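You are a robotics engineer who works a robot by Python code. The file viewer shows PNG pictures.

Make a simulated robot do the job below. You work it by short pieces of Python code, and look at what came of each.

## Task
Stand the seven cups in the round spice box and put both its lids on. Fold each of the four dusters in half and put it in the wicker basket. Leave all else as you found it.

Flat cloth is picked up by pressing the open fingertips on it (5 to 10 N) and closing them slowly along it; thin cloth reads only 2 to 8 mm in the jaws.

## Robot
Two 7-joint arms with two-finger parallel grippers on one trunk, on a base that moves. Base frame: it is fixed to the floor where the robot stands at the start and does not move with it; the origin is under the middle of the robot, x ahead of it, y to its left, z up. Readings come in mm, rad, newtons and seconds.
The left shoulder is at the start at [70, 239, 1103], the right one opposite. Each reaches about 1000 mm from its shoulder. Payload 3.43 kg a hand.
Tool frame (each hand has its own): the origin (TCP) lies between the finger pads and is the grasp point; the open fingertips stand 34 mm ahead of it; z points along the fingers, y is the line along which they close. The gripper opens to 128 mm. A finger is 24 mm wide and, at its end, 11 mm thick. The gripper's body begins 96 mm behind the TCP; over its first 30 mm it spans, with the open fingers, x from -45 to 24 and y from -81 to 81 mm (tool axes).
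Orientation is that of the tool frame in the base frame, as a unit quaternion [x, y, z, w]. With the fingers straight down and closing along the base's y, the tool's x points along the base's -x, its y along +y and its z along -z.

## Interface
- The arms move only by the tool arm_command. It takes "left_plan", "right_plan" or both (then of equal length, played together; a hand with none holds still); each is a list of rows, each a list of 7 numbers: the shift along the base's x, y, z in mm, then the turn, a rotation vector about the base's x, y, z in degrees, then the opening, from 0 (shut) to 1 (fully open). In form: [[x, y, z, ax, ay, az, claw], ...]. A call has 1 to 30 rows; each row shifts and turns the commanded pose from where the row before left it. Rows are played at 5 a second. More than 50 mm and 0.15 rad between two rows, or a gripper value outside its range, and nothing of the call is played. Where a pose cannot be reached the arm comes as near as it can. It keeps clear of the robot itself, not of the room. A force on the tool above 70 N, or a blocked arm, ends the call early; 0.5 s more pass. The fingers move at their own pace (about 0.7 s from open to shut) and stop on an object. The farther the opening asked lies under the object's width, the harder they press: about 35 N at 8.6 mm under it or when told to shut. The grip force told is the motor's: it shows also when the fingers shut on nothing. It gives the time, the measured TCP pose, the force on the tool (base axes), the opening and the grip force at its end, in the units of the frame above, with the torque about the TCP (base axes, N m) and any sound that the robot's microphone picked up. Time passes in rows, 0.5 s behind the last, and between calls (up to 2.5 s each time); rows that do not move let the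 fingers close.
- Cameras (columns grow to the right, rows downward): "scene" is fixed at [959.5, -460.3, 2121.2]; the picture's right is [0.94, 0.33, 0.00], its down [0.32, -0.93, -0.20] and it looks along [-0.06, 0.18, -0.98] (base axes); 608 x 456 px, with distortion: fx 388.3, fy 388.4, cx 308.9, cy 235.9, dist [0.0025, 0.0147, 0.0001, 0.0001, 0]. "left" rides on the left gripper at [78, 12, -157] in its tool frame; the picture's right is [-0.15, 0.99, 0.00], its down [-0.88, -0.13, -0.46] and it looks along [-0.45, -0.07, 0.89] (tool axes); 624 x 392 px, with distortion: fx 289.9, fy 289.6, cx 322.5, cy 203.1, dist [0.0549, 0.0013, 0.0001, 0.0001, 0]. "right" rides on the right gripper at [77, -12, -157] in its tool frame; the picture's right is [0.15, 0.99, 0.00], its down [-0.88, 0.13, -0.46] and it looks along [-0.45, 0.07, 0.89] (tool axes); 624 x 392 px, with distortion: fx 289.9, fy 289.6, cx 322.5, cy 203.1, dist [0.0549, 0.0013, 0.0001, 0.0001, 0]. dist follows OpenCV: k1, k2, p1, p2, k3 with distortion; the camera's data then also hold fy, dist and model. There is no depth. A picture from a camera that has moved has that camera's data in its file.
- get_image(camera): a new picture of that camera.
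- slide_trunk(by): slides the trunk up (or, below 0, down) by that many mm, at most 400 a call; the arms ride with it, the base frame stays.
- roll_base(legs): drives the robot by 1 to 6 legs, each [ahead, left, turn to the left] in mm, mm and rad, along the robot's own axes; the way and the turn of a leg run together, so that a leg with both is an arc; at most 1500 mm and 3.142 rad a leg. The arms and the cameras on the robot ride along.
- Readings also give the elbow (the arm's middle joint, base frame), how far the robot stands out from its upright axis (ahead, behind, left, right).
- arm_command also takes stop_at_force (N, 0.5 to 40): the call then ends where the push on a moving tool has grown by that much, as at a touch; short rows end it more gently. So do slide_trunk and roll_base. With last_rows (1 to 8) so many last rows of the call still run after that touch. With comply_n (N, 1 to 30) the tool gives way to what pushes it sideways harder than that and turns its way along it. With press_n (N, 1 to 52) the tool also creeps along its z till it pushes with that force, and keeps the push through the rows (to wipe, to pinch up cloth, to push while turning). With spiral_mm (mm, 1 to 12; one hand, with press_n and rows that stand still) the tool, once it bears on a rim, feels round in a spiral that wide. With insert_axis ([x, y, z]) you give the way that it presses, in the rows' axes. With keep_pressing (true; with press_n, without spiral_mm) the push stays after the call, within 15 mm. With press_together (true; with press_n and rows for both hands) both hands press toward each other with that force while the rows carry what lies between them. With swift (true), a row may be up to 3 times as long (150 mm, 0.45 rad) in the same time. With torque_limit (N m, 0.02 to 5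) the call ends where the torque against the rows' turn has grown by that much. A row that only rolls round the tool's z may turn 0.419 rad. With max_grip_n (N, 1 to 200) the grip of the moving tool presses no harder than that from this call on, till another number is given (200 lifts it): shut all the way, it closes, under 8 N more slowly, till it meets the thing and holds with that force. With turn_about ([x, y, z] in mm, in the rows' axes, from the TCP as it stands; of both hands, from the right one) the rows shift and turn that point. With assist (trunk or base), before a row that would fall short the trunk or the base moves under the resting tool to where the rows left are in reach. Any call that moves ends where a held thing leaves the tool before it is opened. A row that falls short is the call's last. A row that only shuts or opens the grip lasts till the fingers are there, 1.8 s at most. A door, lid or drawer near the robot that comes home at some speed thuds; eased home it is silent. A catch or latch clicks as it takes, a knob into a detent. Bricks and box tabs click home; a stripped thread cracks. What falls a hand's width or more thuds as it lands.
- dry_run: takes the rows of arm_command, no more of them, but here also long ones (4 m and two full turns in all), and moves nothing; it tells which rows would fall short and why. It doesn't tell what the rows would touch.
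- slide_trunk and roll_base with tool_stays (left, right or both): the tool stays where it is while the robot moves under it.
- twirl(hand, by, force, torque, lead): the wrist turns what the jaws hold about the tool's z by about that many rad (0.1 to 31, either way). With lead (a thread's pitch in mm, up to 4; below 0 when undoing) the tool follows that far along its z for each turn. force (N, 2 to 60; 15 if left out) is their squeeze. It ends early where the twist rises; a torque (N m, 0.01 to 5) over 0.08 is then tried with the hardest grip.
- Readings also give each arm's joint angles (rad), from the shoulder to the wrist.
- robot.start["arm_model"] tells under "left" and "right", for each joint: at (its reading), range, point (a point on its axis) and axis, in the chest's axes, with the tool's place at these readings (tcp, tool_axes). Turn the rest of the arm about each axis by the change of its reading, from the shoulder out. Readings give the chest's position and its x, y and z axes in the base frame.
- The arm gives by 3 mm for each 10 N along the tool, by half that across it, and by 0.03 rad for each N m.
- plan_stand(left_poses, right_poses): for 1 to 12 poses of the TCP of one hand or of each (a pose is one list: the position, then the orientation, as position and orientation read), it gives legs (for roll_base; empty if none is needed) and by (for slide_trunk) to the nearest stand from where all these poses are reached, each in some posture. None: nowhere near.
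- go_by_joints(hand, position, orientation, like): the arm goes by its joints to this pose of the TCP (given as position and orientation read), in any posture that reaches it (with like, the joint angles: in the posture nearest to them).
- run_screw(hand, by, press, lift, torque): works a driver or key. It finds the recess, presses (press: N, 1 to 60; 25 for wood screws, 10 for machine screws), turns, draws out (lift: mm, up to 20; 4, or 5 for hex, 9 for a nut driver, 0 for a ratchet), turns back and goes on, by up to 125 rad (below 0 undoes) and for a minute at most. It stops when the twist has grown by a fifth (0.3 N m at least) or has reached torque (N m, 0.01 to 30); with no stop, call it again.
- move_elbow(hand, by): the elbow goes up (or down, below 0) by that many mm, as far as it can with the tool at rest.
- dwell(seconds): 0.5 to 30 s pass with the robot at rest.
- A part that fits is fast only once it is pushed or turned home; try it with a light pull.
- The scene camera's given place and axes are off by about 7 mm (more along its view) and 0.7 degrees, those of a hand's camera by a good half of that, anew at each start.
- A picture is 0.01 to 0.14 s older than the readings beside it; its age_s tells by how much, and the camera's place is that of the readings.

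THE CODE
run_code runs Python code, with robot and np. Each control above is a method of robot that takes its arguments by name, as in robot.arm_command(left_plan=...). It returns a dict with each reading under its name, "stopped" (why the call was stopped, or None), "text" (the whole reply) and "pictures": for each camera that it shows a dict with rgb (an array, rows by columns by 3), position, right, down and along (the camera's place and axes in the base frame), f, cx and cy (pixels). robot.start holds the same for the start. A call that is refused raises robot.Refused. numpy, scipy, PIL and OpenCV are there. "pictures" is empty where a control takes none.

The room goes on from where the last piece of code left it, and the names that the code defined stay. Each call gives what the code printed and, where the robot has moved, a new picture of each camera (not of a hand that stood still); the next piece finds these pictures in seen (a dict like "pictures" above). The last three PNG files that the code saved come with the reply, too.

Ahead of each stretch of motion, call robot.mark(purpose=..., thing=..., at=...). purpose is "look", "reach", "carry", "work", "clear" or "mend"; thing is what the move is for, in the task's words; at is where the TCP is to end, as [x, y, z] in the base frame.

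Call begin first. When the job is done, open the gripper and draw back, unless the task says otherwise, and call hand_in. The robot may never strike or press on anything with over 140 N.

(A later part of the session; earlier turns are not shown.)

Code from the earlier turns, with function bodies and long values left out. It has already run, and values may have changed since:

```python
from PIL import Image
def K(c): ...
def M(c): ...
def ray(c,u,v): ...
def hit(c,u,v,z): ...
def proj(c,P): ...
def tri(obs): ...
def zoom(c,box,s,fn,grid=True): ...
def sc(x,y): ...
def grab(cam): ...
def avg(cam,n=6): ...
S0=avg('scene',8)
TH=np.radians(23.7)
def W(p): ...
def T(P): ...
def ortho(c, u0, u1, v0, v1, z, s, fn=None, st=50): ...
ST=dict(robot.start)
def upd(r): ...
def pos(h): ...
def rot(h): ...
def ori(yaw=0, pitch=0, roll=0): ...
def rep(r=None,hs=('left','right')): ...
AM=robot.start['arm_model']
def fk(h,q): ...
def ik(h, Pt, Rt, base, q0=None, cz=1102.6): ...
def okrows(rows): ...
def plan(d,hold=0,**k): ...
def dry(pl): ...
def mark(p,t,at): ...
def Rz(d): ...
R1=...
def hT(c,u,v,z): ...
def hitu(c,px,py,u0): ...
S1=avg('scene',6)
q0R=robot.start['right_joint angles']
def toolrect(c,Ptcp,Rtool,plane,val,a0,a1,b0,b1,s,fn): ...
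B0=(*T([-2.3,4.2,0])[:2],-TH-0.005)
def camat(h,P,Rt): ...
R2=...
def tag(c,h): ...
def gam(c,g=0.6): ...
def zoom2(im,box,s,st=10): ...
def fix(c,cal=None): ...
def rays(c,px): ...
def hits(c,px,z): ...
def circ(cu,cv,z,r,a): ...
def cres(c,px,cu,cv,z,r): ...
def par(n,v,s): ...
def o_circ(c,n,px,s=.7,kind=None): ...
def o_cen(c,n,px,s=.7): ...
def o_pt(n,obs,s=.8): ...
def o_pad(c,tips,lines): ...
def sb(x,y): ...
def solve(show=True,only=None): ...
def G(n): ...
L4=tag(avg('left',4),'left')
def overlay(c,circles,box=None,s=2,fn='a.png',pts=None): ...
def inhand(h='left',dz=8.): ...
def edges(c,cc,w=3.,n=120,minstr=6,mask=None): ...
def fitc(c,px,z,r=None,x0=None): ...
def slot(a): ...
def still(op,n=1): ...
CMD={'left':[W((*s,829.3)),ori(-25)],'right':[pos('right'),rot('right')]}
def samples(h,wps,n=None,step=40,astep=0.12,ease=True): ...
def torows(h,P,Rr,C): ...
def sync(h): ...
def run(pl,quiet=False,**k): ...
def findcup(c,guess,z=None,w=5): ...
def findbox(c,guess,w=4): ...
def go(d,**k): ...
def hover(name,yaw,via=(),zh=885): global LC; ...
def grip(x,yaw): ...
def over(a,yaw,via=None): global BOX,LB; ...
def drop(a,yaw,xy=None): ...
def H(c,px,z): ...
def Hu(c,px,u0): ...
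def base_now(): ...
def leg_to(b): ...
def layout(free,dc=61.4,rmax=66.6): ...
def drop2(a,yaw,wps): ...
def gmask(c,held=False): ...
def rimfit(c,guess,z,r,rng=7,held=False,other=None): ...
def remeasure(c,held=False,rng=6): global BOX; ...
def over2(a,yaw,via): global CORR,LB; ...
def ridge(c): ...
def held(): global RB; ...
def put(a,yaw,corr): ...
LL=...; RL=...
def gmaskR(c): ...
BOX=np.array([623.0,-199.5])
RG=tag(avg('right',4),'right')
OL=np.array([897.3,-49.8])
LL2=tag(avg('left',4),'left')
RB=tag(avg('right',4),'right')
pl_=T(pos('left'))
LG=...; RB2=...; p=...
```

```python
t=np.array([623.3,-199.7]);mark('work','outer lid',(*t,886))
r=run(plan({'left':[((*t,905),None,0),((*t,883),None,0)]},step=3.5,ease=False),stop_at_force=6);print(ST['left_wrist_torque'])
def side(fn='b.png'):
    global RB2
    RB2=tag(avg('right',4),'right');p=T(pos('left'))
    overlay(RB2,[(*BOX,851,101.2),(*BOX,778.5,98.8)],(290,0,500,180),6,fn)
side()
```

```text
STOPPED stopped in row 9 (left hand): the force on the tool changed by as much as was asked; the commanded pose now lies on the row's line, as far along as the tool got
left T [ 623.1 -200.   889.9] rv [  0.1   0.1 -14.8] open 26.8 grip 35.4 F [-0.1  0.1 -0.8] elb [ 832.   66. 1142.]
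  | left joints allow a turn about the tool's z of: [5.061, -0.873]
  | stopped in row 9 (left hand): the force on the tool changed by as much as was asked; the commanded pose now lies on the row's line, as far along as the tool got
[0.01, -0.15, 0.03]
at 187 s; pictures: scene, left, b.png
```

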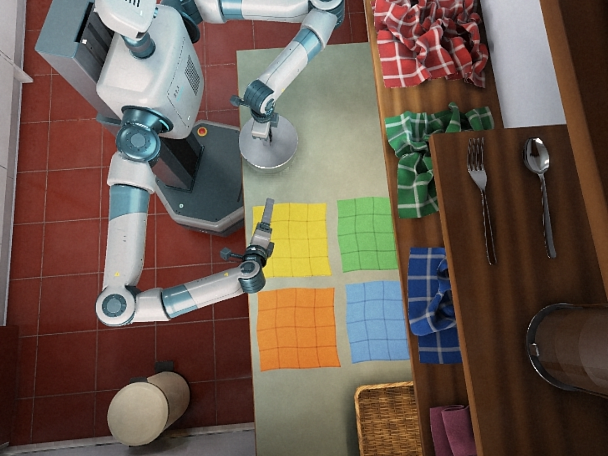

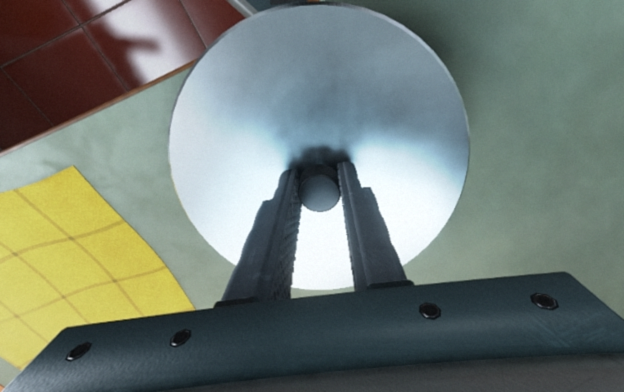

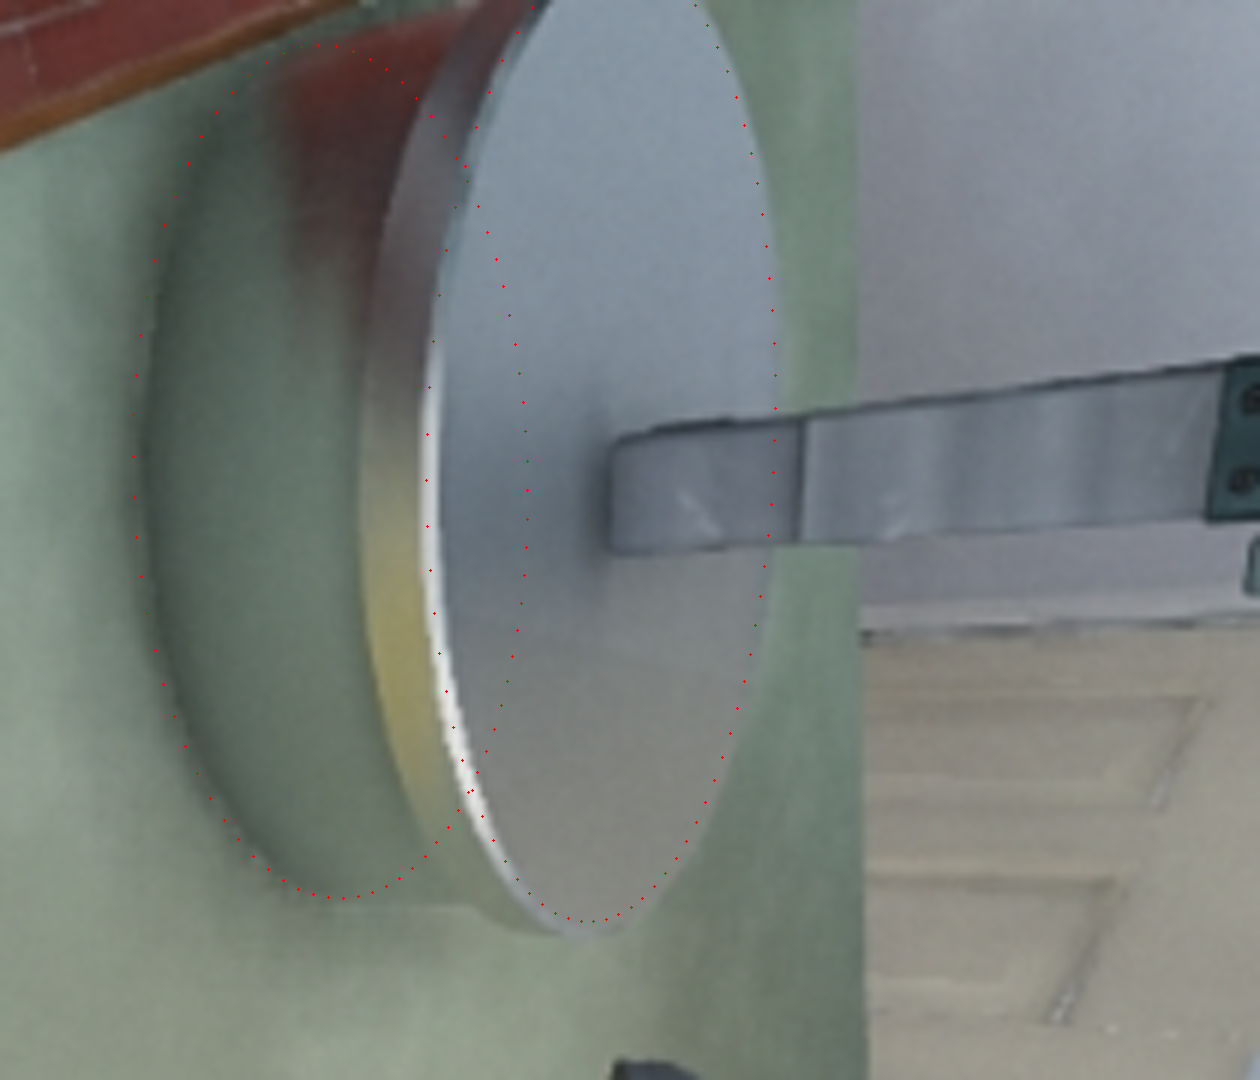

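```python
r=run({'left_plan':still(0,12)},press_n=42);print(ST['left_wrist_torque']);side()
LG2=tag(avg('left',3),'left');Image.fromarray(np.hstack([zoom2(LG['rgb'],(270,140,370,230),6),zoom2(LG2['rgb'],(270,140,370,230),6)])).save('a.png')
```

```text
left T [ 623.1 -200.1  887.7] rv [  0.    0.  -14.8] open 27.0 grip 34.8 F [ 1.1  5.  39.9] elb [ 832.   66. 1139.]
  | left joints allow a turn about the tool's z of: [5.061, -0.873]
[0.09, 0.07, 0.03]
at 190 s; pictures: scene, b.png, a.png
```

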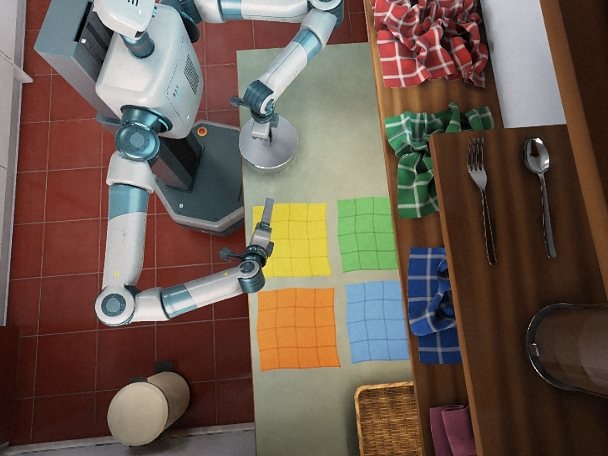

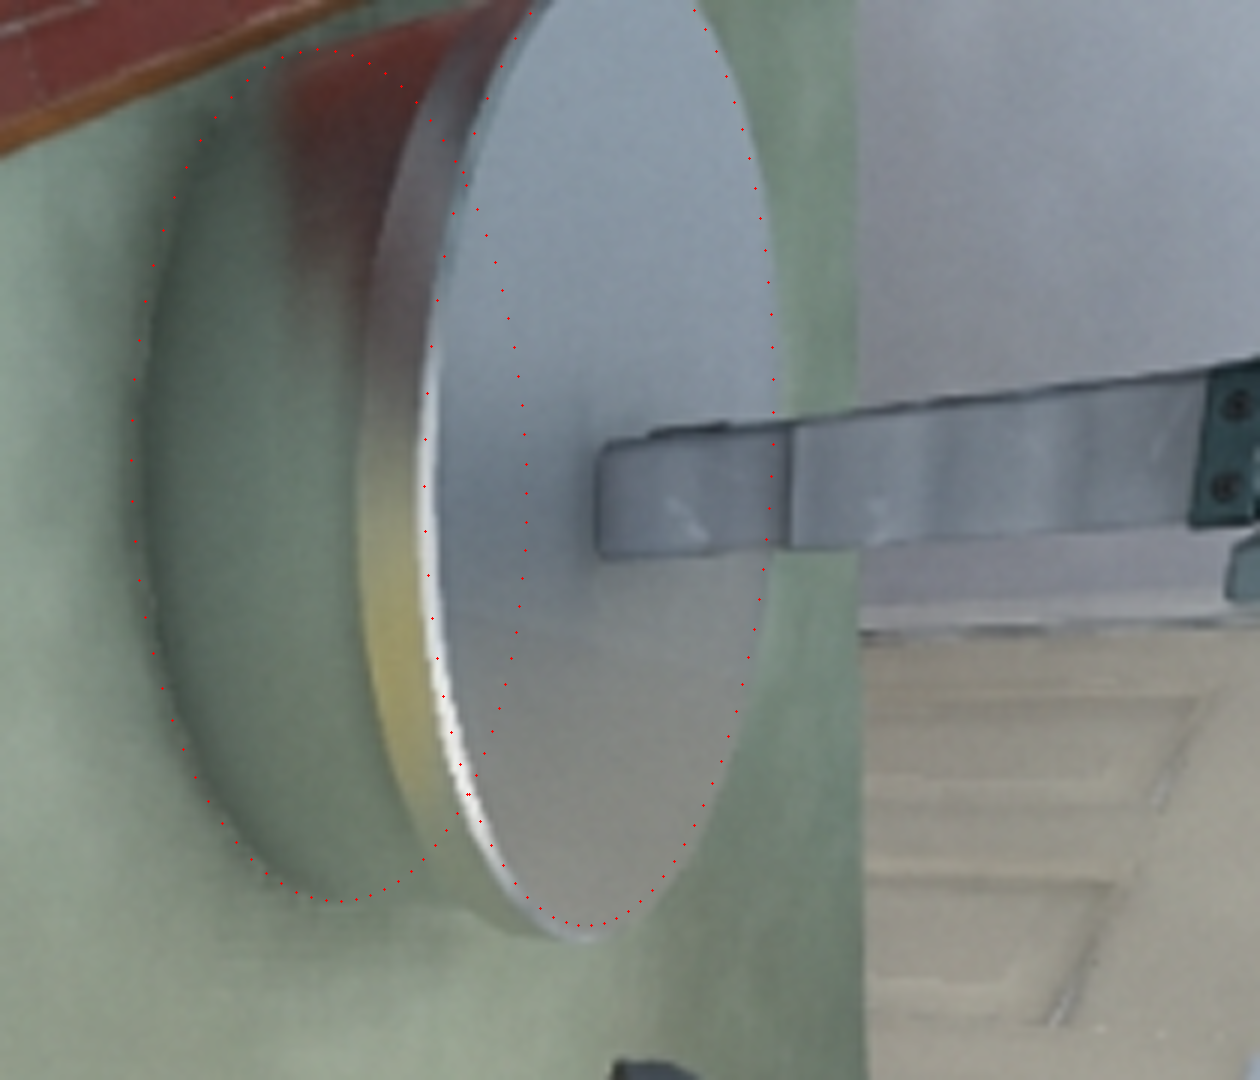

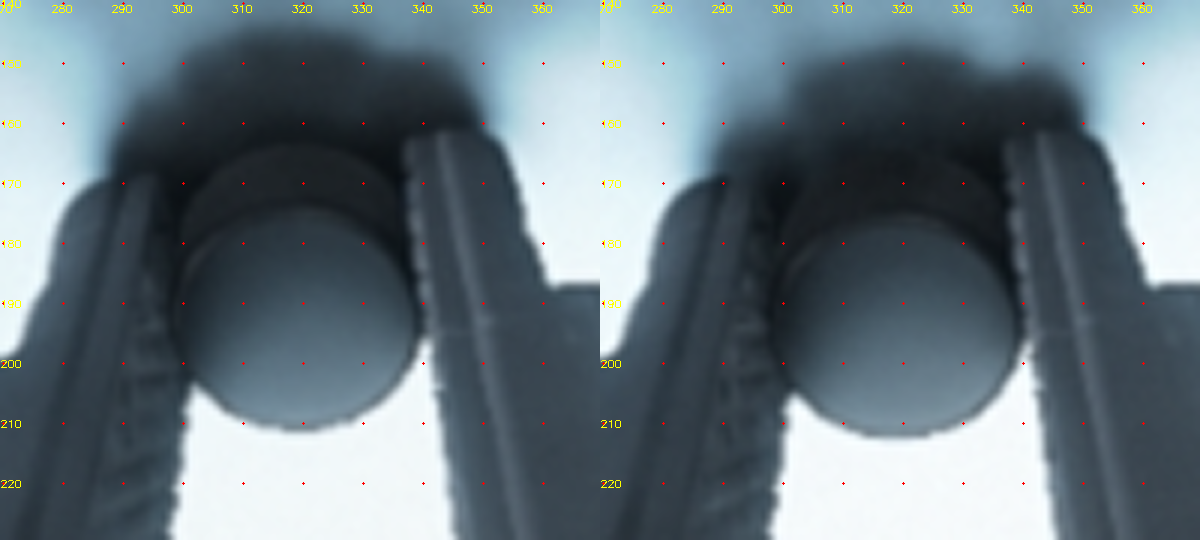

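```python
r=robot.get_image(camera='left');print({k:v for k,v in r.items() if k in('left_force','left_position','time_s')})
r=upd(robot.dwell(seconds=.5));rep(r,['left']);sync('left')
p=T(CMD['left'][0])
r=run(plan({'left':[((p[0],p[1],890.8),None,0)]},step=1,ease=False,hold=3));side()
```

```text
{}
left T [ 623.1 -200.1  887.7] rv [  0.    0.  -14.8] open 27.0 grip 35.0 F [ 0.9  4.4 39.4] elb [ 832.   66. 1139.]
left T [ 623.  -200.2  887.9] rv [  0.    0.1 -14.8] open 26.8 grip 34.8 F [-0.5  0.3 -0.9] elb [ 832.   66. 1140.]
  | left joints allow a turn about the tool's z of: [5.061, -0.873]
at 194 s; pictures: scene, b.png
```

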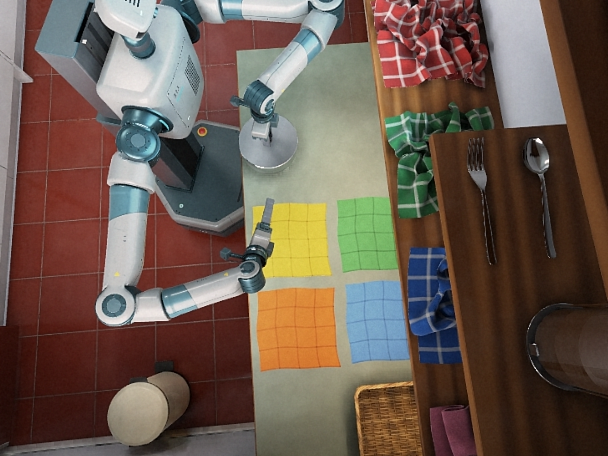

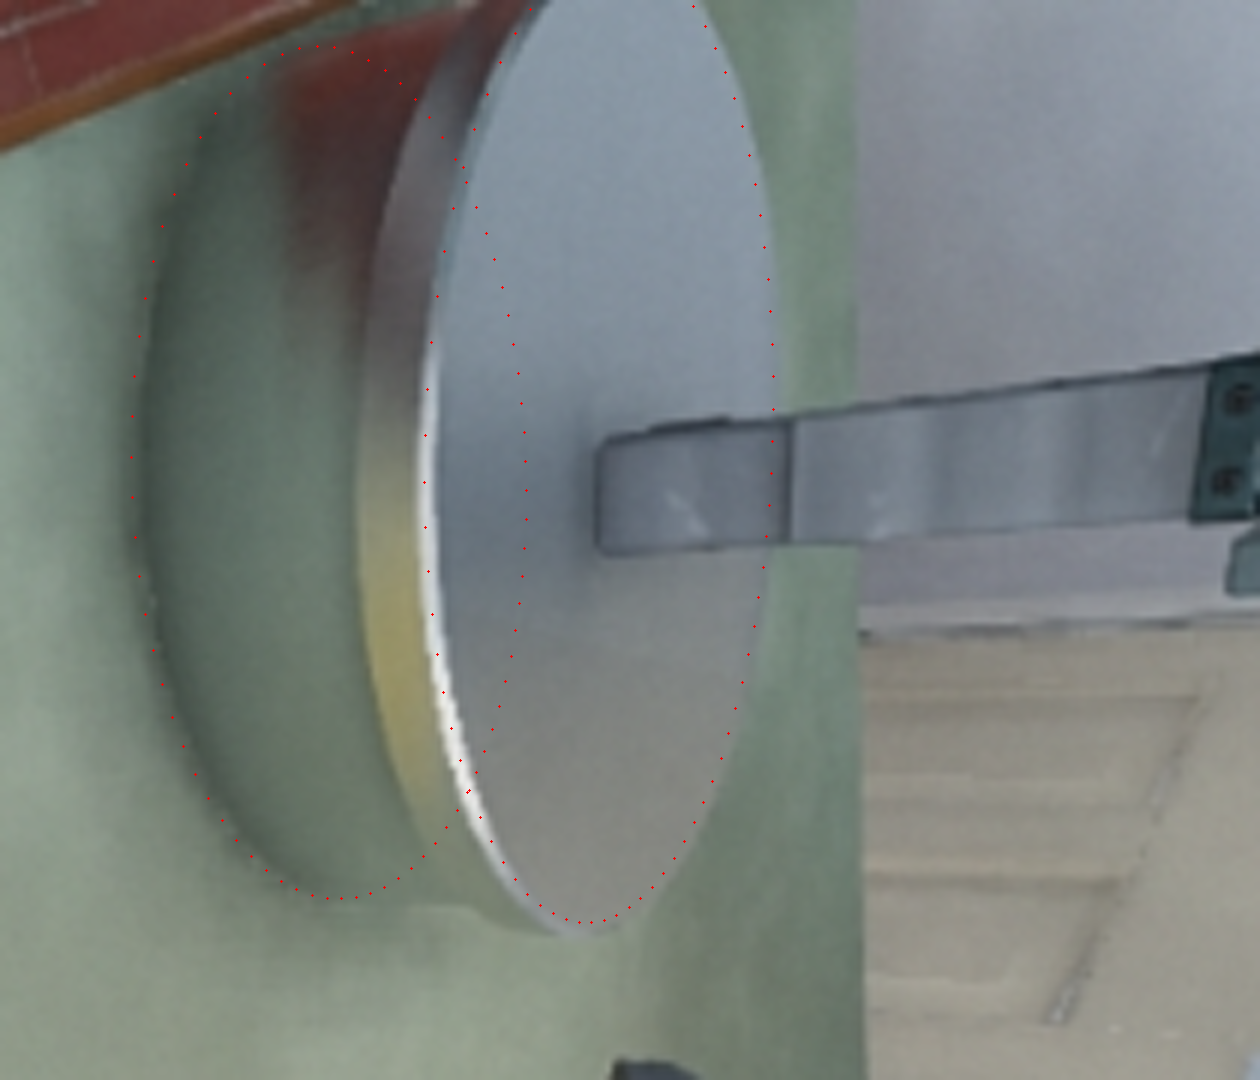

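```python
CMD['left'][0]=pos('left');p=T(pos('left'))
r=run(plan({'left':[((p[0],p[1],p[2]+3),None,0)]},step=1,ease=False,hold=3));side()
```

```text
left T [ 623.5 -199.9  890.7] rv [  0.    0.1 -14.8] open 26.8 grip 34.5 F [-0.3  0.  -2.4] elb [ 831.   68. 1142.]
  | left joints allow a turn about the tool's z of: [5.061, -0.873]
at 195 s; pictures: scene, b.png
```

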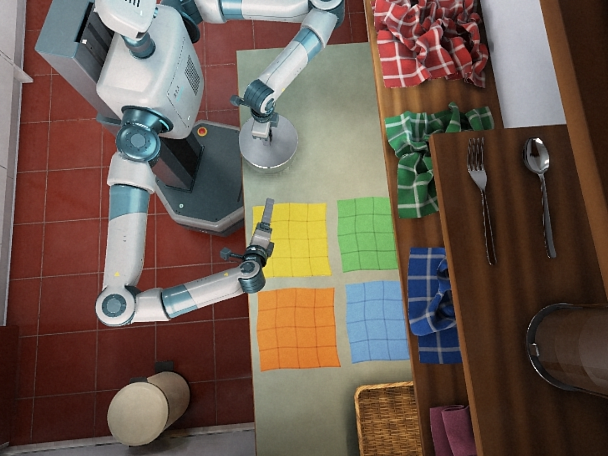

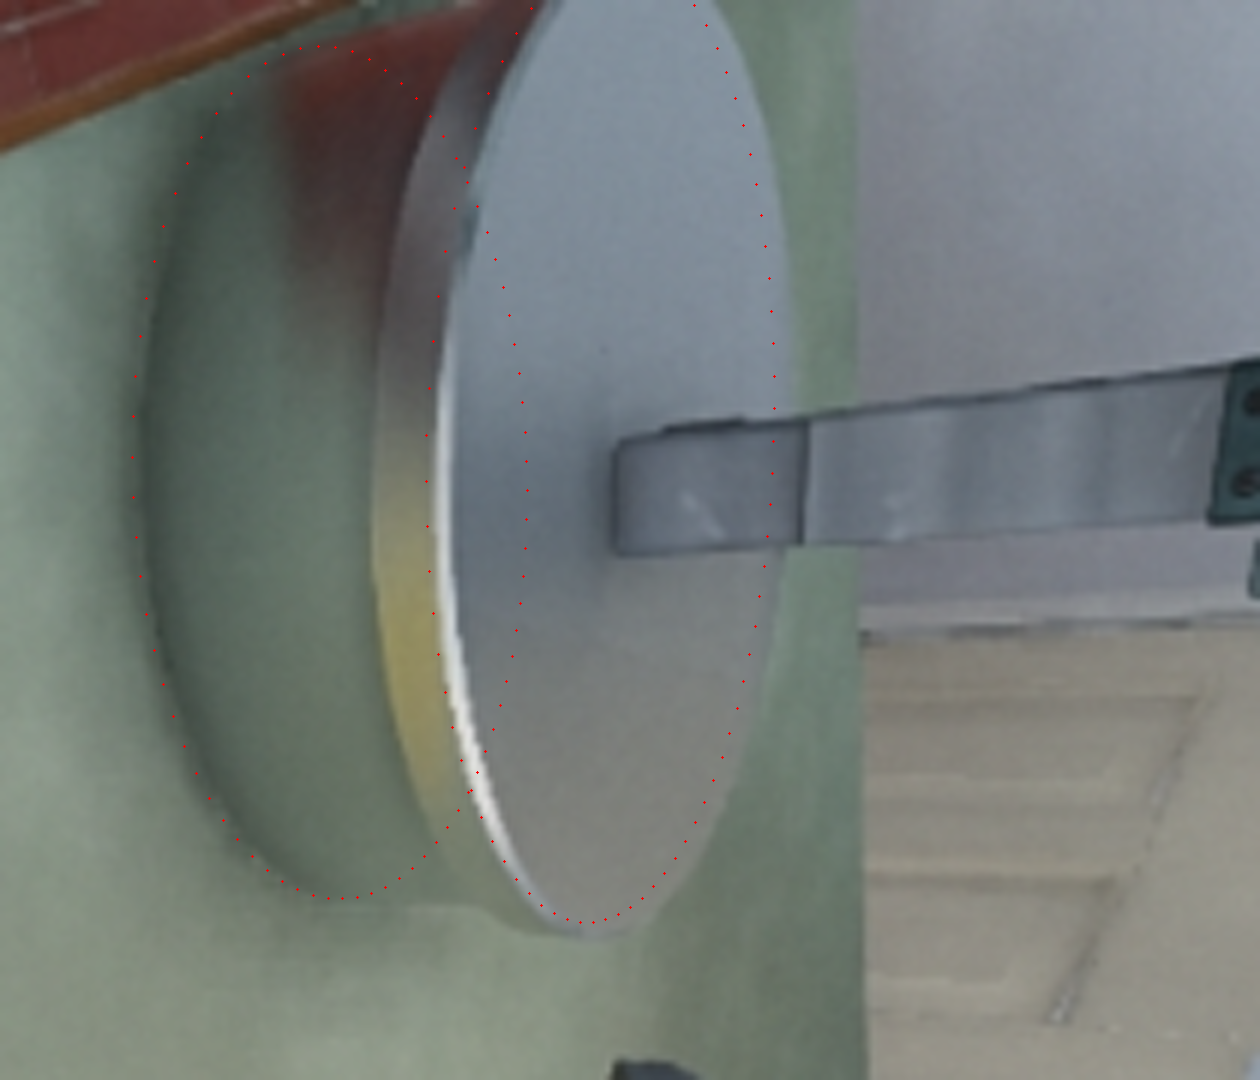

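```python
p=T(pos('left'))
r=run({'left_plan':[[0,0,-3,0,0,0,0]]+still(0,9)},press_n=51);print(ST['left_wrist_torque']);side()
```

```text
left T [ 623.4 -200.   887.7] rv [ -0.   -0.1 -14.8] open 26.8 grip 35.4 F [ 1.   5.5 49. ] elb [ 832.   67. 1138.]
  | left joints allow a turn about the tool's z of: [5.061, -0.873]
[0.25, 0.14, 0.04]
at 198 s; pictures: scene, left, b.png
```

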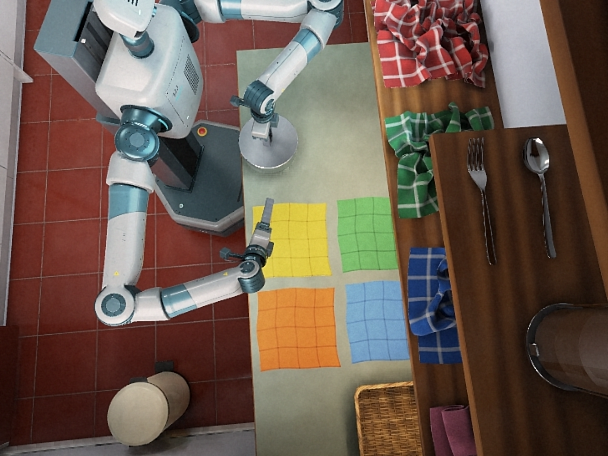

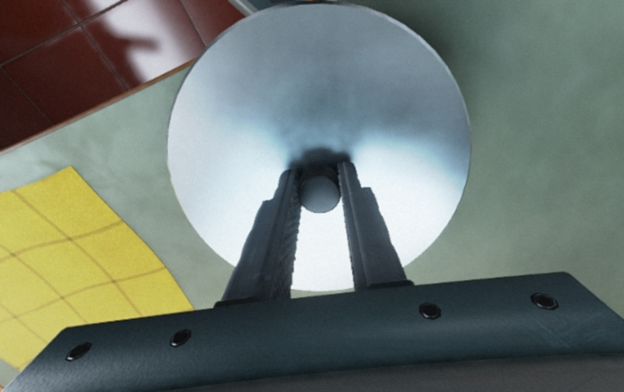

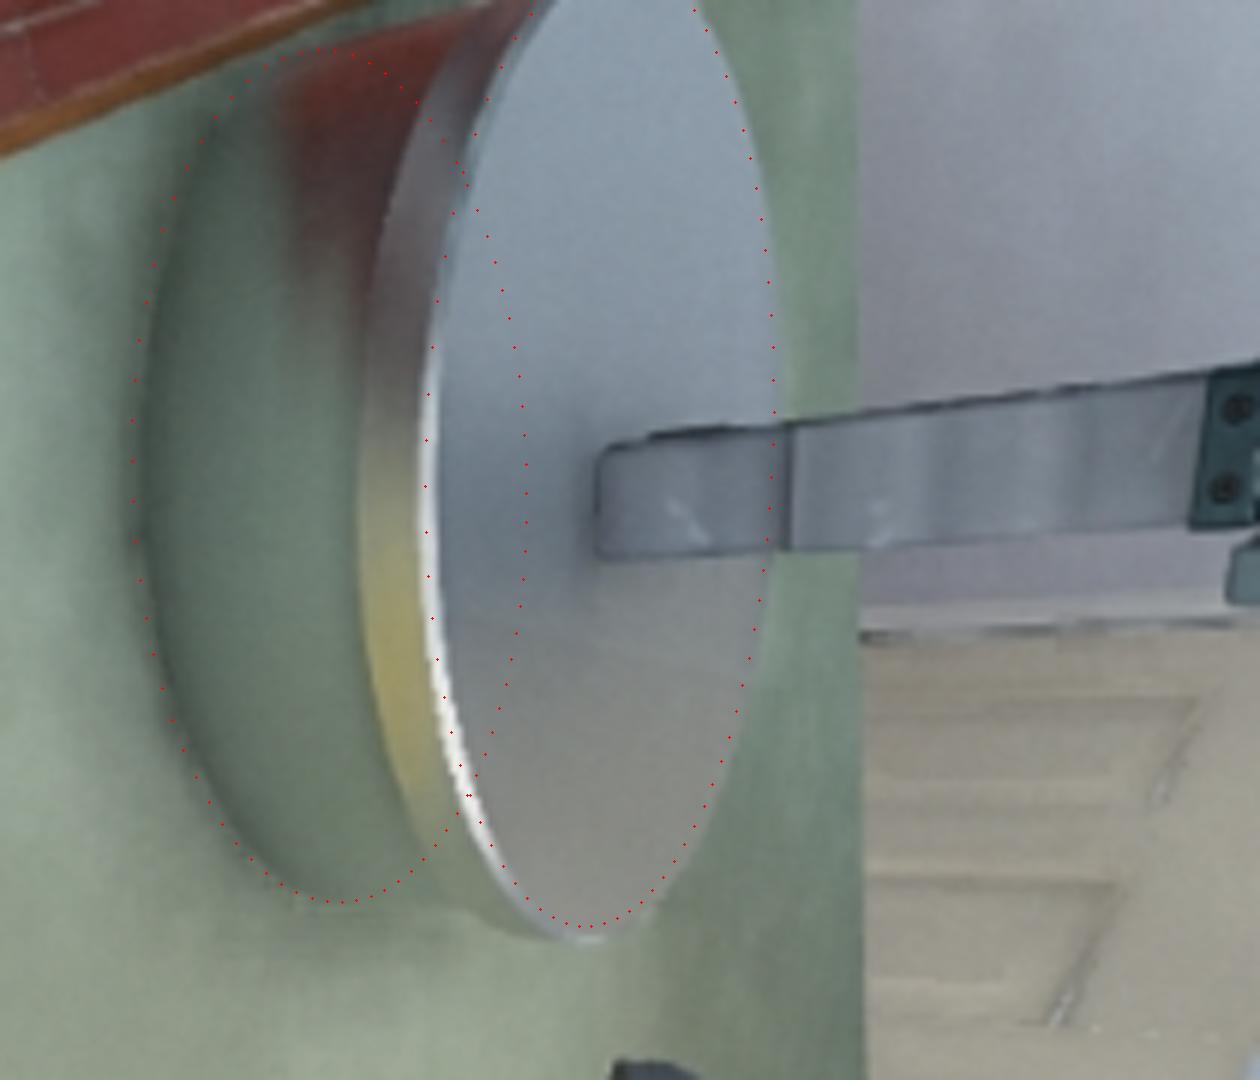

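```python
def duo(cu,v,z,roll,d=100,yaw=0): return {'right':((cu-d,v,z),ori(yaw,0,roll)),'left':((cu+d,v,z),ori(yaw,0,roll))}
KEYS={'orange':duo(680,-848,812,0),'or_hang':duo(720,-900,965,-45),'blue':duo(980,-840,812,0),'bl_hang':duo(990,-930,975,-55),'in':duo(1005,-1235,975,-55),'touch':duo(1005,-1245,905,-45),'end':duo(1005,-1110,840,-25)}
def evalstand(b,keys=KEYS,cz=1043,show=True):
    worst=0
    for h,q in (('right',[1.55,.5,-1.65,1.4,-1.57,1.48,-2.4]),('left',[1.57,.5,-1.68,1.5,1.6,-1.48,.7])):
        for k,d in keys.items():
            e,q,el=ik(h,*d[h],b,q0=q,cz=cz);worst=max(worst,e)
            if show: print(' ',h[0],k.ljust(8),e,q,el)
    return worst
for b in [(306,-747,-.75),(300,-720,-.6)]:
    print(b);evalstand(b)
```

```text
(306, -747, -0.75)
  r orange   0.0 [ 1.63 -0.14 -1.59  2.22 -1.54  1.51 -1.53] [  560. -1185.  1068.]
  r or_hang  14.8 [ 2.12 -0.35 -1.58  1.95 -1.22  1.96 -1.67] [  556. -1064.  1248.]
  r blue     37.3 [ 1.58 -0.35 -1.57  1.25 -1.57  1.49 -2.29] [  598. -1103.  1047.]
  r bl_hang  110.2 [ 1.93 -0.35 -1.66  1.4  -1.84  1.96 -2.35] [  581. -1087.  1178.]
  r in       0.0 [ 1.84 -0.28 -1.91  0.88 -2.01  1.76 -2.83] [  578. -1124.  1142.]
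  r touch    0.0 [ 1.74 -0.24 -1.87  0.86 -1.96  1.68 -2.83] [  576. -1147.  1107.]
  r end      0.0 [ 1.66 -0.29 -1.71  0.92 -1.79  1.68 -2.7 ] [  588. -1127.  1075.]
  l orange   0.0 [ 1.66  0.98 -1.67  2.4   1.59 -1.52  2.17] [ 941. -551. 1065.]
  l or_hang  0.0 [ 1.74  1.33 -1.45  2.44  1.56 -0.98  1.94] [ 892. -408. 1072.]
  l blue     0.0 [ 1.65  1.02 -1.69  1.51  1.62 -1.53  1.23] [ 938. -533. 1061.]
  l bl_hang  0.0 [ 1.55  1.21 -1.37  1.58  2.04 -0.91  0.99] [ 915. -454. 1048.]
  l in       0.0 [ 1.6   0.48 -1.41  0.82  1.99 -0.89  0.94] [ 921. -762. 1063.]
  l touch    0.0 [ 1.58  0.36 -1.47  0.63  1.96 -0.99  0.89] [ 901. -809. 1051.]
  l end      0.0 [ 1.62  0.59 -1.66  0.98  1.83 -1.15  1.09] [ 934. -718. 1060.]
(300, -720, -0.6)
  r orange   0.0 [ 1.63  0.04 -1.6   2.31 -1.55  1.51 -1.47] [  580. -1186.  1068.]
  r or_hang  0.0 [ 2.1  -0.23 -1.66  2.03 -1.18  1.96 -1.59] [  584. -1048.  1251.]
  r blue     0.0 [ 1.67 -0.26 -1.7   1.2  -1.42  1.46 -2.3 ] [  632. -1067.  1080.]
  r bl_hang  48.3 [ 1.97 -0.35 -1.84  1.25 -1.7   1.96 -2.35] [  618. -1014.  1190.]
  r in       0.0 [ 1.91 -0.07 -2.06  1.06 -1.89  1.73 -2.73] [  586. -1136.  1173.]
  r touch    0.0 [ 1.82 -0.01 -2.01  1.04 -1.85  1.64 -2.73] [  584. -1161.  1137.]
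  r end      0.0 [ 1.73 -0.06 -1.85  1.1  -1.67  1.61 -2.61] [  599. -1145.  1104.]
  l orange   0.0 [ 1.66  0.72 -1.67  2.21  1.6  -1.5   2.09] [ 918. -540. 1071.]
  l or_hang  0.0 [ 1.66  1.03 -1.4   2.29  1.52 -0.98  1.94] [ 890. -408. 1072.]
  l blue     0.0 [ 1.61  0.71 -1.64  1.29  1.61 -1.54  1.17] [ 918. -543. 1056.]
  l bl_hang  0.0 [ 1.47  0.89 -1.22  1.4   1.94 -0.99  1.  ] [ 908. -464. 1027.]
  l in       14.0 [ 1.62  0.01 -1.21  0.18  1.97 -1.03  0.6 ] [ 826. -824. 1079.]
  l touch    30.9 [ 1.57 -0.03 -1.3   0.17  1.89 -1.03  0.67] [ 816. -838. 1056.]
  l end      0.0 [ 1.56  0.14 -1.47  0.39  1.77 -1.28  0.81] [ 859. -779. 1045.]
at 198 s; pictures: none, as the robot has not moved
```

```python
def duo(cu,v,z,rl,rr=None,pr=0,d=100,pl=0): return {'right':((cu-d,v,z),ori(0,pr,rl if rr is None else rr)),'left':((cu+d,v,z),ori(0,pl,rl))}
KEYS={'orange':duo(680,-848,812,0),'or_hang':duo(720,-880,935,-35,-5,15),'blue':duo(980,-840,812,0),'bl_hang':duo(985,-880,945,-42,-8,18),'in':duo(990,-1215,945,-42,-20,18),'touch':duo(990,-1225,905,-38,-20,12),'end':duo(990,-1110,840,-22,-20,0)}
def margin(b,keys=KEYS,cz=1043):
    out=[]
    for h,q in (('right',[1.55,.5,-1.65,1.4,-1.57,1.48,-2.4]),('left',[1.57,.5,-1.68,1.5,1.6,-1.48,.7])):
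        rg=np.array(AM[h]['range']).copy();rg[3,0]=.45
        for k,d in keys.items():
            e,q,el=ik(h,*d[h],b,q0=q,cz=cz);m=np.minimum(q-rg[:,0],rg[:,1]-q);out.append((round(float(m.min()-e/100),2),h[0],k,int(m.argmin())+1))
            if h=='right': out.append((round(float((el[1]+1250)/200),2),'r',k,'wall'))
    return sorted(out,key=lambda t:t[0])[:3]
for b in [(u_,v_,a_) for u_,v_ in [(300,-720),(330,-720),(330,-750),(300,-760),(350,-700)] for a_ in (-.5,-.6,-.7)]: print(b,margin(b))
```

```text
(300, -720, -0.5) [(-0.71, 'l', 'touch', 4), (-0.61, 'l', 'in', 4), (-0.4, 'l', 'end', 4)]
(300, -720, -0.6) [(-0.51, 'l', 'touch', 4), (-0.4, 'l', 'in', 4), (-0.06, 'r', 'in', 'wall')]
(300, -720, -0.7) [(-0.3, 'l', 'touch', 4), (-0.04, 'r', 'blue', 2), (0.02, 'l', 'in', 4)]
(330, -720, -0.5) [(-0.53, 'l', 'touch', 4), (-0.41, 'l', 'in', 4), (-0.24, 'r', 'in', 'wall')]
(330, -720, -0.6) [(-0.32, 'l', 'touch', 4), (-0.15, 'r', 'in', 'wall'), (-0.11, 'r', 'touch', 'wall')]
(330, -720, -0.7) [(-0.05, 'r', 'in', 'wall'), (0.0, 'r', 'touch', 'wall'), (0.08, 'r', 'blue', 2)]
(330, -750, -0.5) [(-0.37, 'l', 'touch', 4), (-0.34, 'r', 'in', 'wall'), (-0.31, 'r', 'touch', 'wall')]
(330, -750, -0.6) [(-0.26, 'r', 'in', 'wall'), (-0.21, 'r', 'touch', 'wall'), (0.11, 'l', 'or_hang', 4)]
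(330, -750, -0.7) [(-0.16, 'r', 'in', 'wall'), (-0.11, 'r', 'touch', 'wall'), (-0.02, 'r', 'blue', 2)]
(300, -760, -0.5) [(-0.5, 'l', 'touch', 4), (-0.4, 'l', 'in', 4), (-0.29, 'r', 'in', 'wall')]
(300, -760, -0.6) [(-0.29, 'l', 'touch', 4), (-0.2, 'r', 'in', 'wall'), (-0.15, 'r', 'touch', 'wall')]
(300, -760, -0.7) [(-0.24, 'r', 'blue', 2), (-0.09, 'r', 'in', 'wall'), (-0.03, 'r', 'touch', 'wall')]
(350, -700, -0.5) [(-0.52, 'l', 'touch', 4), (-0.4, 'l', 'in', 4), (-0.2, 'r', 'in', 'wall')]
(350, -700, -0.6) [(-0.31, 'l', 'touch', 4), (-0.14, 'r', 'in', 'wall'), (-0.1, 'r', 'touch', 'wall')]
(350, -700, -0.7) [(-0.04, 'r', 'in', 'wall'), (0.01, 'r', 'touch', 'wall'), (0.07, 'l', 'or_hang', 4)]
at 198 s; pictures: none, as the robot has not moved
```

```python
KEYS={'orange':duo(680,-848,812,0),'or_hang':duo(740,-900,935,-35,-5,15),'blue':duo(980,-840,812,0),'bl_hang':duo(985,-900,945,-42,-8,18),'rim':duo(990,-1060,945,-42,-25,14),'in':duo(990,-1215,945,-42,-40,8),'touch':duo(990,-1225,905,-42,-40,4),'end':duo(990,-1110,840,-24,-22,0)}
for b in [(u_,v_,a_) for u_,v_ in [(330,-720),(330,-750),(350,-730),(365,-715)] for a_ in (-.6,-.65,-.7)]: print(b,margin(b))
_=evalstand((340,-735,-.66),KEYS)
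```

```text
(330, -720, -0.6) [(-0.32, 'l', 'touch', 4), (-0.15, 'r', 'in', 'wall'), (-0.11, 'r', 'touch', 'wall')]
(330, -720, -0.65) [(-0.1, 'r', 'in', 'wall'), (-0.06, 'r', 'touch', 'wall'), (-0.02, 'l', 'touch', 4)]
(330, -720, -0.7) [(-0.05, 'r', 'in', 'wall'), (0.0, 'r', 'touch', 'wall'), (0.08, 'r', 'blue', 2)]
(330, -750, -0.6) [(-0.26, 'r', 'in', 'wall'), (-0.21, 'r', 'touch', 'wall'), (0.11, 'l', 'or_hang', 4)]
(330, -750, -0.65) [(-0.2, 'r', 'in', 'wall'), (-0.16, 'r', 'touch', 'wall'), (0.08, 'r', 'blue', 2)]
(330, -750, -0.7) [(-0.16, 'r', 'in', 'wall'), (-0.11, 'r', 'touch', 'wall'), (-0.02, 'r', 'blue', 2)]
(350, -730, -0.6) [(-0.24, 'r', 'in', 'wall'), (-0.2, 'r', 'touch', 'wall'), (0.05, 'r', 'or_hang', 4)]
(350, -730, -0.65) [(-0.2, 'r', 'in', 'wall'), (-0.15, 'r', 'touch', 'wall'), (0.05, 'l', 'or_hang', 4)]
(350, -730, -0.7) [(-0.14, 'r', 'in', 'wall'), (-0.1, 'r', 'touch', 'wall'), (-0.01, 'l', 'or_hang', 4)]
(365, -715, -0.6) [(-0.21, 'r', 'in', 'wall'), (-0.18, 'r', 'touch', 'wall'), (-0.07, 'r', 'or_hang', 4)]
(365, -715, -0.65) [(-0.18, 'r', 'in', 'wall'), (-0.14, 'r', 'touch', 'wall'), (0.01, 'r', 'orange', 4)]
(365, -715, -0.7) [(-0.14, 'r', 'in', 'wall'), (-0.09, 'r', 'touch', 'wall'), (-0.05, 'l', 'or_hang', 4)]
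  r orange   0.0 [ 1.63 -0.05 -1.6   2.38 -1.55  1.51 -1.37] [  613. -1184.  1069.]
  r or_hang  0.0 [ 1.86  0.08 -1.39  2.35 -1.48  1.6  -1.52] [  567. -1218.  1174.]
  r blue     0.0 [ 1.59 -0.28 -1.59  1.32 -1.54  1.55 -2.2 ] [  655. -1092.  1054.]
  r bl_hang  0.0 [ 1.81 -0.13 -1.5   1.58 -1.67  1.57 -2.11] [  620. -1146.  1148.]
  r rim      0.0 [ 1.86  0.01 -1.65  1.54 -1.74  1.66 -2.35] [  587. -1195.  1166.]
  r in       0.0 [ 1.88  0.1  -1.83  1.42 -1.88  1.68 -2.58] [  563. -1225.  1169.]
  r touch    0.0 [ 1.82  0.07 -1.87  1.36 -1.88  1.69 -2.59] [  575. -1221.  1144.]
  r end      0.0 [ 1.71 -0.01 -1.74  1.32 -1.7   1.67 -2.49] [  603. -1196.  1098.]
  l orange   0.0 [ 1.66  0.78 -1.67  2.38  1.59 -1.5   2.25] [ 967. -567. 1070.]
  l or_hang  0.0 [ 1.71  1.06 -1.45  2.36  1.54 -1.13  2.02] [ 943. -446. 1080.]
  l blue     0.0 [ 1.63  0.88 -1.66  1.54  1.61 -1.53  1.31] [ 963. -523. 1059.]
  l bl_hang  0.0 [ 1.59  1.08 -1.39  1.64  1.85 -1.08  1.19] [ 943. -442. 1054.]
  l rim      0.0 [ 1.61  0.72 -1.43  1.35  1.78 -1.04  1.25] [ 968. -592. 1063.]
  l in       0.0 [ 1.62  0.31 -1.42  0.81  1.8  -1.06  1.11] [ 929. -764. 1071.]
  l touch    0.0 [ 1.57  0.28 -1.42  0.79  1.79 -1.01  1.08] [ 925. -774. 1049.]
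  l end      0.0 [ 1.58  0.45 -1.57  1.04  1.72 -1.19  1.22] [ 951. -706. 1050.]
at 198 s; pictures: none, as the robot has not moved
```

```python
PB=np.array([340,-732,-.66]);PA=PB+[0,295,0]
IL_=((930,-370,885),ori(-10));IR_=((830,-580,885),ori(-12))
for f in (0,.5,1):
    b=base_now()*(1-f)+PA*f;print(b.round(2),ik('left',*IL_,b,cz=1053),ik('right',*IR_,b,q0=q0R,cz=1053))
mark('clear','outer lid',(*BOX,930))
r=run({'left_plan':[[0,0,9,0,0,0,0],[0,0,9,0,0,0,0]]+still(50)});CMD['left'][0]=pos('left');p=T(pos('left'))
CMD['right']=[pos('right'),rot('right')]
mark('reach','green duster',(1080,-545,812))
r=go({'left':[((p[0],p[1],915),None,52),((700,-245,925),None,56),((850,-325,890),None,56),(*IL_,56)],'right':[((700,-560,905),ori(-18,3,25),70),(*IR_,56)]},step=38)
S6=tag(avg('scene',4),'scene');zoom(S6,(60,0,420,300),3,'a.png')
```

```text
[278.72 -64.9   -0.28] (np.float64(0.1), array([ 1.67, -0.17, -1.57,  0.75,  1.65, -1.63,  1.02]), array([ 778.,  -69., 1097.])) (np.float64(0.0), array([ 1.69,  0.79, -1.59,  1.45, -1.5 ,  1.65, -2.55]), array([ 506., -673., 1092.]))
[ 309.36 -250.95   -0.47] (np.float64(0.0), array([ 1.69,  0.62, -1.56,  1.73,  1.68, -1.63,  1.41]), array([ 903.,  -34., 1098.])) (np.float64(0.0), array([ 1.68,  0.37, -1.56,  1.61, -1.46,  1.62, -2.16]), array([ 566., -791., 1102.]))
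[ 340.   -437.     -0.66] (np.float64(0.0), array([ 1.72,  1.35, -1.53,  2.22,  1.71, -1.7 ,  1.36]), array([ 887.,  -38., 1074.])) (np.float64(0.0), array([ 1.71, -0.13, -1.55,  1.55, -1.43,  1.58, -1.91]), array([ 628., -851., 1114.]))
left T [ 623.3 -201.   887.8] rv [  0.    0.  -14.8] open 49.6 grip 0.0 F [-0.6 -1.4  1.1] elb [ 832.   66. 1139.]
  | left joints allow a turn about the tool's z of: [5.061, -0.873]
left T [ 930.8 -369.4  883.9] rv [  0.1   0.3 -10.4] open 55.9 grip 0.0 F [-0.5 -0.3 -0.1] elb [ 788.  -58. 1117.]
right T [ 830.3 -579.5  884.5] rv [  0.1  -0.  -12. ] open 55.7 grip 0.1 F [-0.4 -0.4 -0.5] elb [ 504. -677. 1092.]
  | left joints allow a turn about the tool's z of: [4.014, -1.92]
  | right joints allow a turn about the tool's z of: [5.585, -0.349]
at 202 s; pictures: scene, right, left, a.png
```

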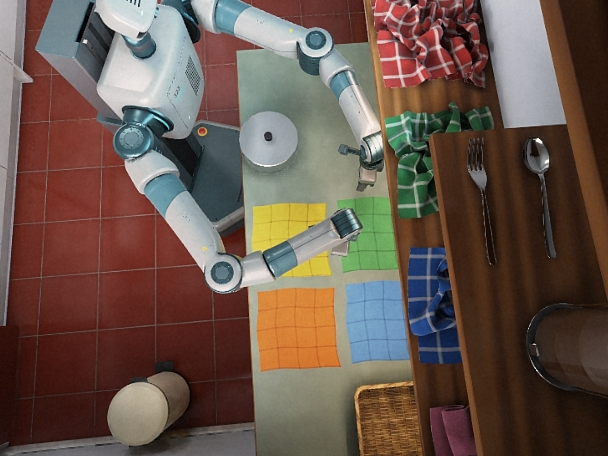

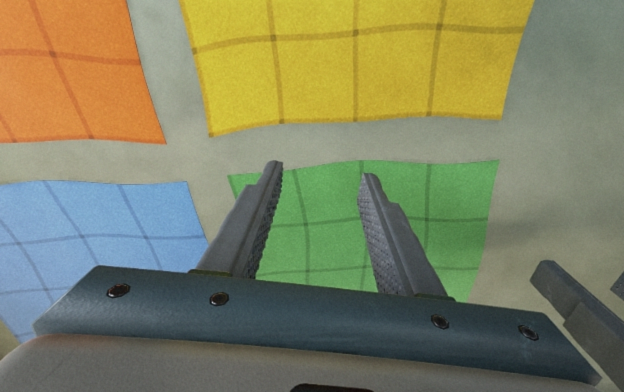

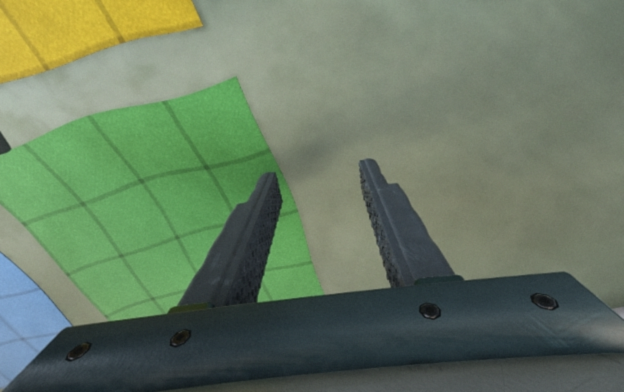

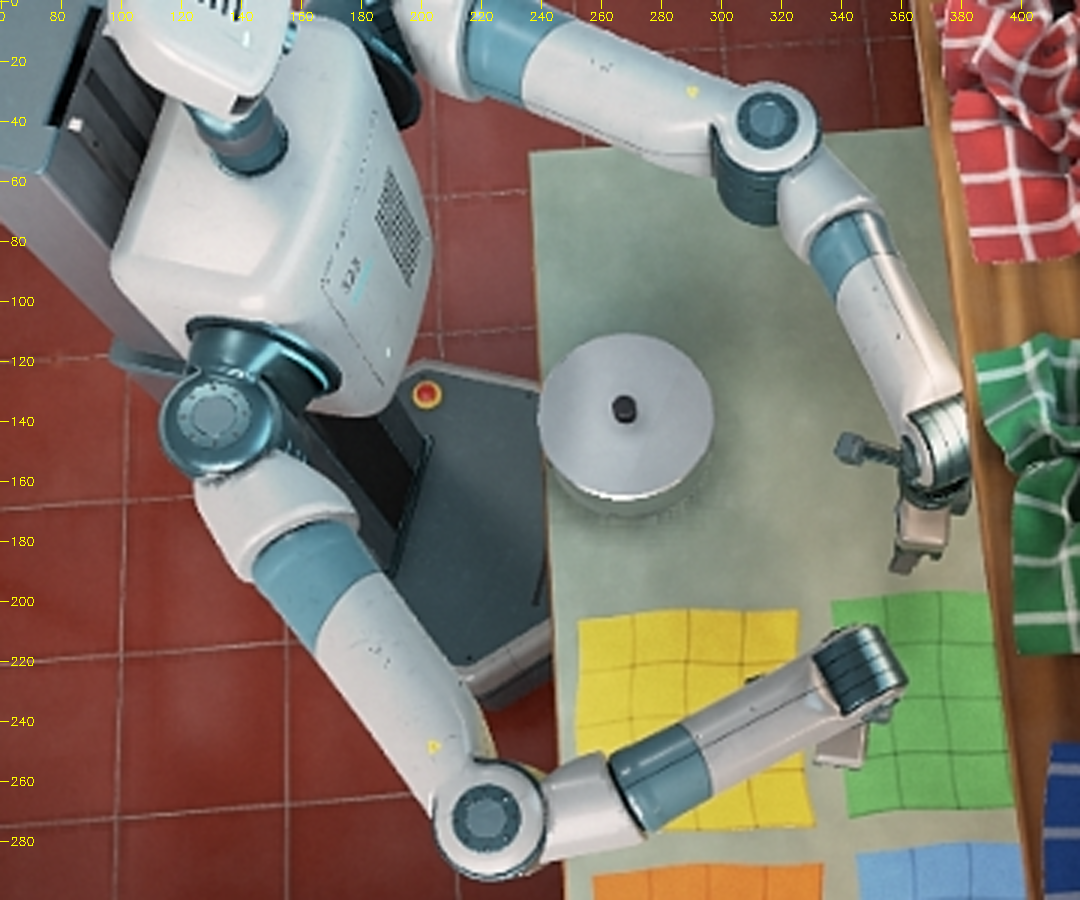

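```python
for nm,px,el in [('L',(315.3,39.5),ST['left_elbow']),('R',(221.5,272),ST['right_elbow'])]:
    el=T(el);zs=np.arange(1100,1260,2.);d=[np.linalg.norm(H(S6,px,z)[0][:2]-el[:2]) for z in zs];print(nm,el.round(),zs[np.argmin(d)],min(d))
# chest points seen from two stands, in robot axes
def inrobot(c,b):
    f=fix(c);Rc=Rz(np.degrees(TH+b[2])).inv();o=dict(f);o['position']=Rc.apply(f['position']-W([b[0],b[1],0]))
    for k in('right','down','along'): o[k]=Rc.apply(f[k])
    return o
A_=inrobot(S1,B0);B_=inrobot(S6,base_now())
print('led',tri([(A_,94.7,108),(B_,189,117)]));print('screw',tri([(A_,95,116),(B_,187,127.5)]));print('bottom corner',tri([(A_,94,127),(B_,181,138)]))
print('column front',tri([(A_,131,181),(B_,190,193)]))
```

```text
L [ 788.  -58. 1117.] 1156.0 2.437745012602176
R [ 504. -677. 1092.] 1116.0 5.273262901553613
led (array([134.90183602, -69.54767929, 973.8566323 ]), [array([-0.1, -0.8]), array([0.2, 0.9])])
screw (array([118.4134096 , -83.35186072, 930.307765  ]), [array([0.1, 0.2]), array([-0. , -0.2])])
bottom corner (array([ 80.45777093, -97.08326636, 859.46282801]), [array([-0.1, -0.5]), array([0.1, 0.5])])
column front (array([ -61.96411504, -122.73020824,  235.87671615]), [array([0. , 0.1]), array([ 0., -0.])])
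at 202 s; pictures: none, as the robot has not moved
```

```python
mark('reach','green duster',(1080,-545,812))
r=upd(robot.slide_trunk(by=-45,tool_stays='both'));rep(r);print(ST['chest position'])
if not r['stopped']:
    r=upd(robot.roll_base(legs=[leg_to(PA)],tool_stays='both'));rep(r);print(base_now(),ST['chest position'])
for h in CMD: CMD[h]=[pos(h),rot(h)]
print(ST['left_joint angles'],ST['right_joint angles'])
LD=tag(avg('left',3),'left');RDp=tag(avg('right',3),'right');S7=tag(avg('scene',4),'scene')
a=ortho(fix(LD),780,1180,-760,-360,780,1.6,'a.png');b=ortho(fix(RDp),780,1180,-760,-360,780,1.6,'b.png');c=ortho(fix(RL),780,1180,-760,-360,780,1.6,'c.png')
Image.fromarray(np.hstack([np.array(Image.open(f)) for f in('a.png','b.png','c.png')])).save('d.png')
_=ortho(fix(S0),500,1100,-1050,-380,780,1.6,'a.png')
import os;os.remove('b.png');os.remove('c.png')
```

```text
left T [ 931.  -369.3  883.8] rv [ -0.    0.4 -10.3] open 55.9 grip 0.0 F [-0.1  0.1 -0.1] elb [ 785.  -60. 1101.]
right T [ 829.9 -579.8  884.9] rv [  0.1  -0.  -12. ] open 55.7 grip 0.0 F [-0.  -0.1 -0.5] elb [ 507. -676. 1069.]
[284.7, 53.0, 1059.1]
STOPPED stopped in leg 1: the robot was blocked (trunk on something outside, left, 0.85 m up); the commanded pose is now the measured one
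left T [ 930.4 -370.5  883.8] rv [ -0.3   0.3 -10.4] open 55.9 grip 0.1 F [-0.4  0.4  0. ] elb [ 926.  -31. 1096.]
right T [ 830.  -581.6  885.1] rv [ -0.2  -0.1 -12.1] open 55.7 grip 0.1 F [-0.2 -0.1 -0.4] elb [ 580. -805. 1071.]
  | stops so far: 1
  | stopped in leg 1: the robot was blocked (trunk on something outside, left, 0.85 m up); the commanded pose is now the measured one
[ 324.82186215 -252.452625     -0.48464303] [406.9, -101.9, 1056.7]
[1.677, 0.658, -1.541, 1.836, 1.679, -1.634, 1.482] [1.593, 0.386, -1.421, 1.707, -1.536, 1.726, -2.087]
at 212 s; pictures: scene, d.png, a.png
```

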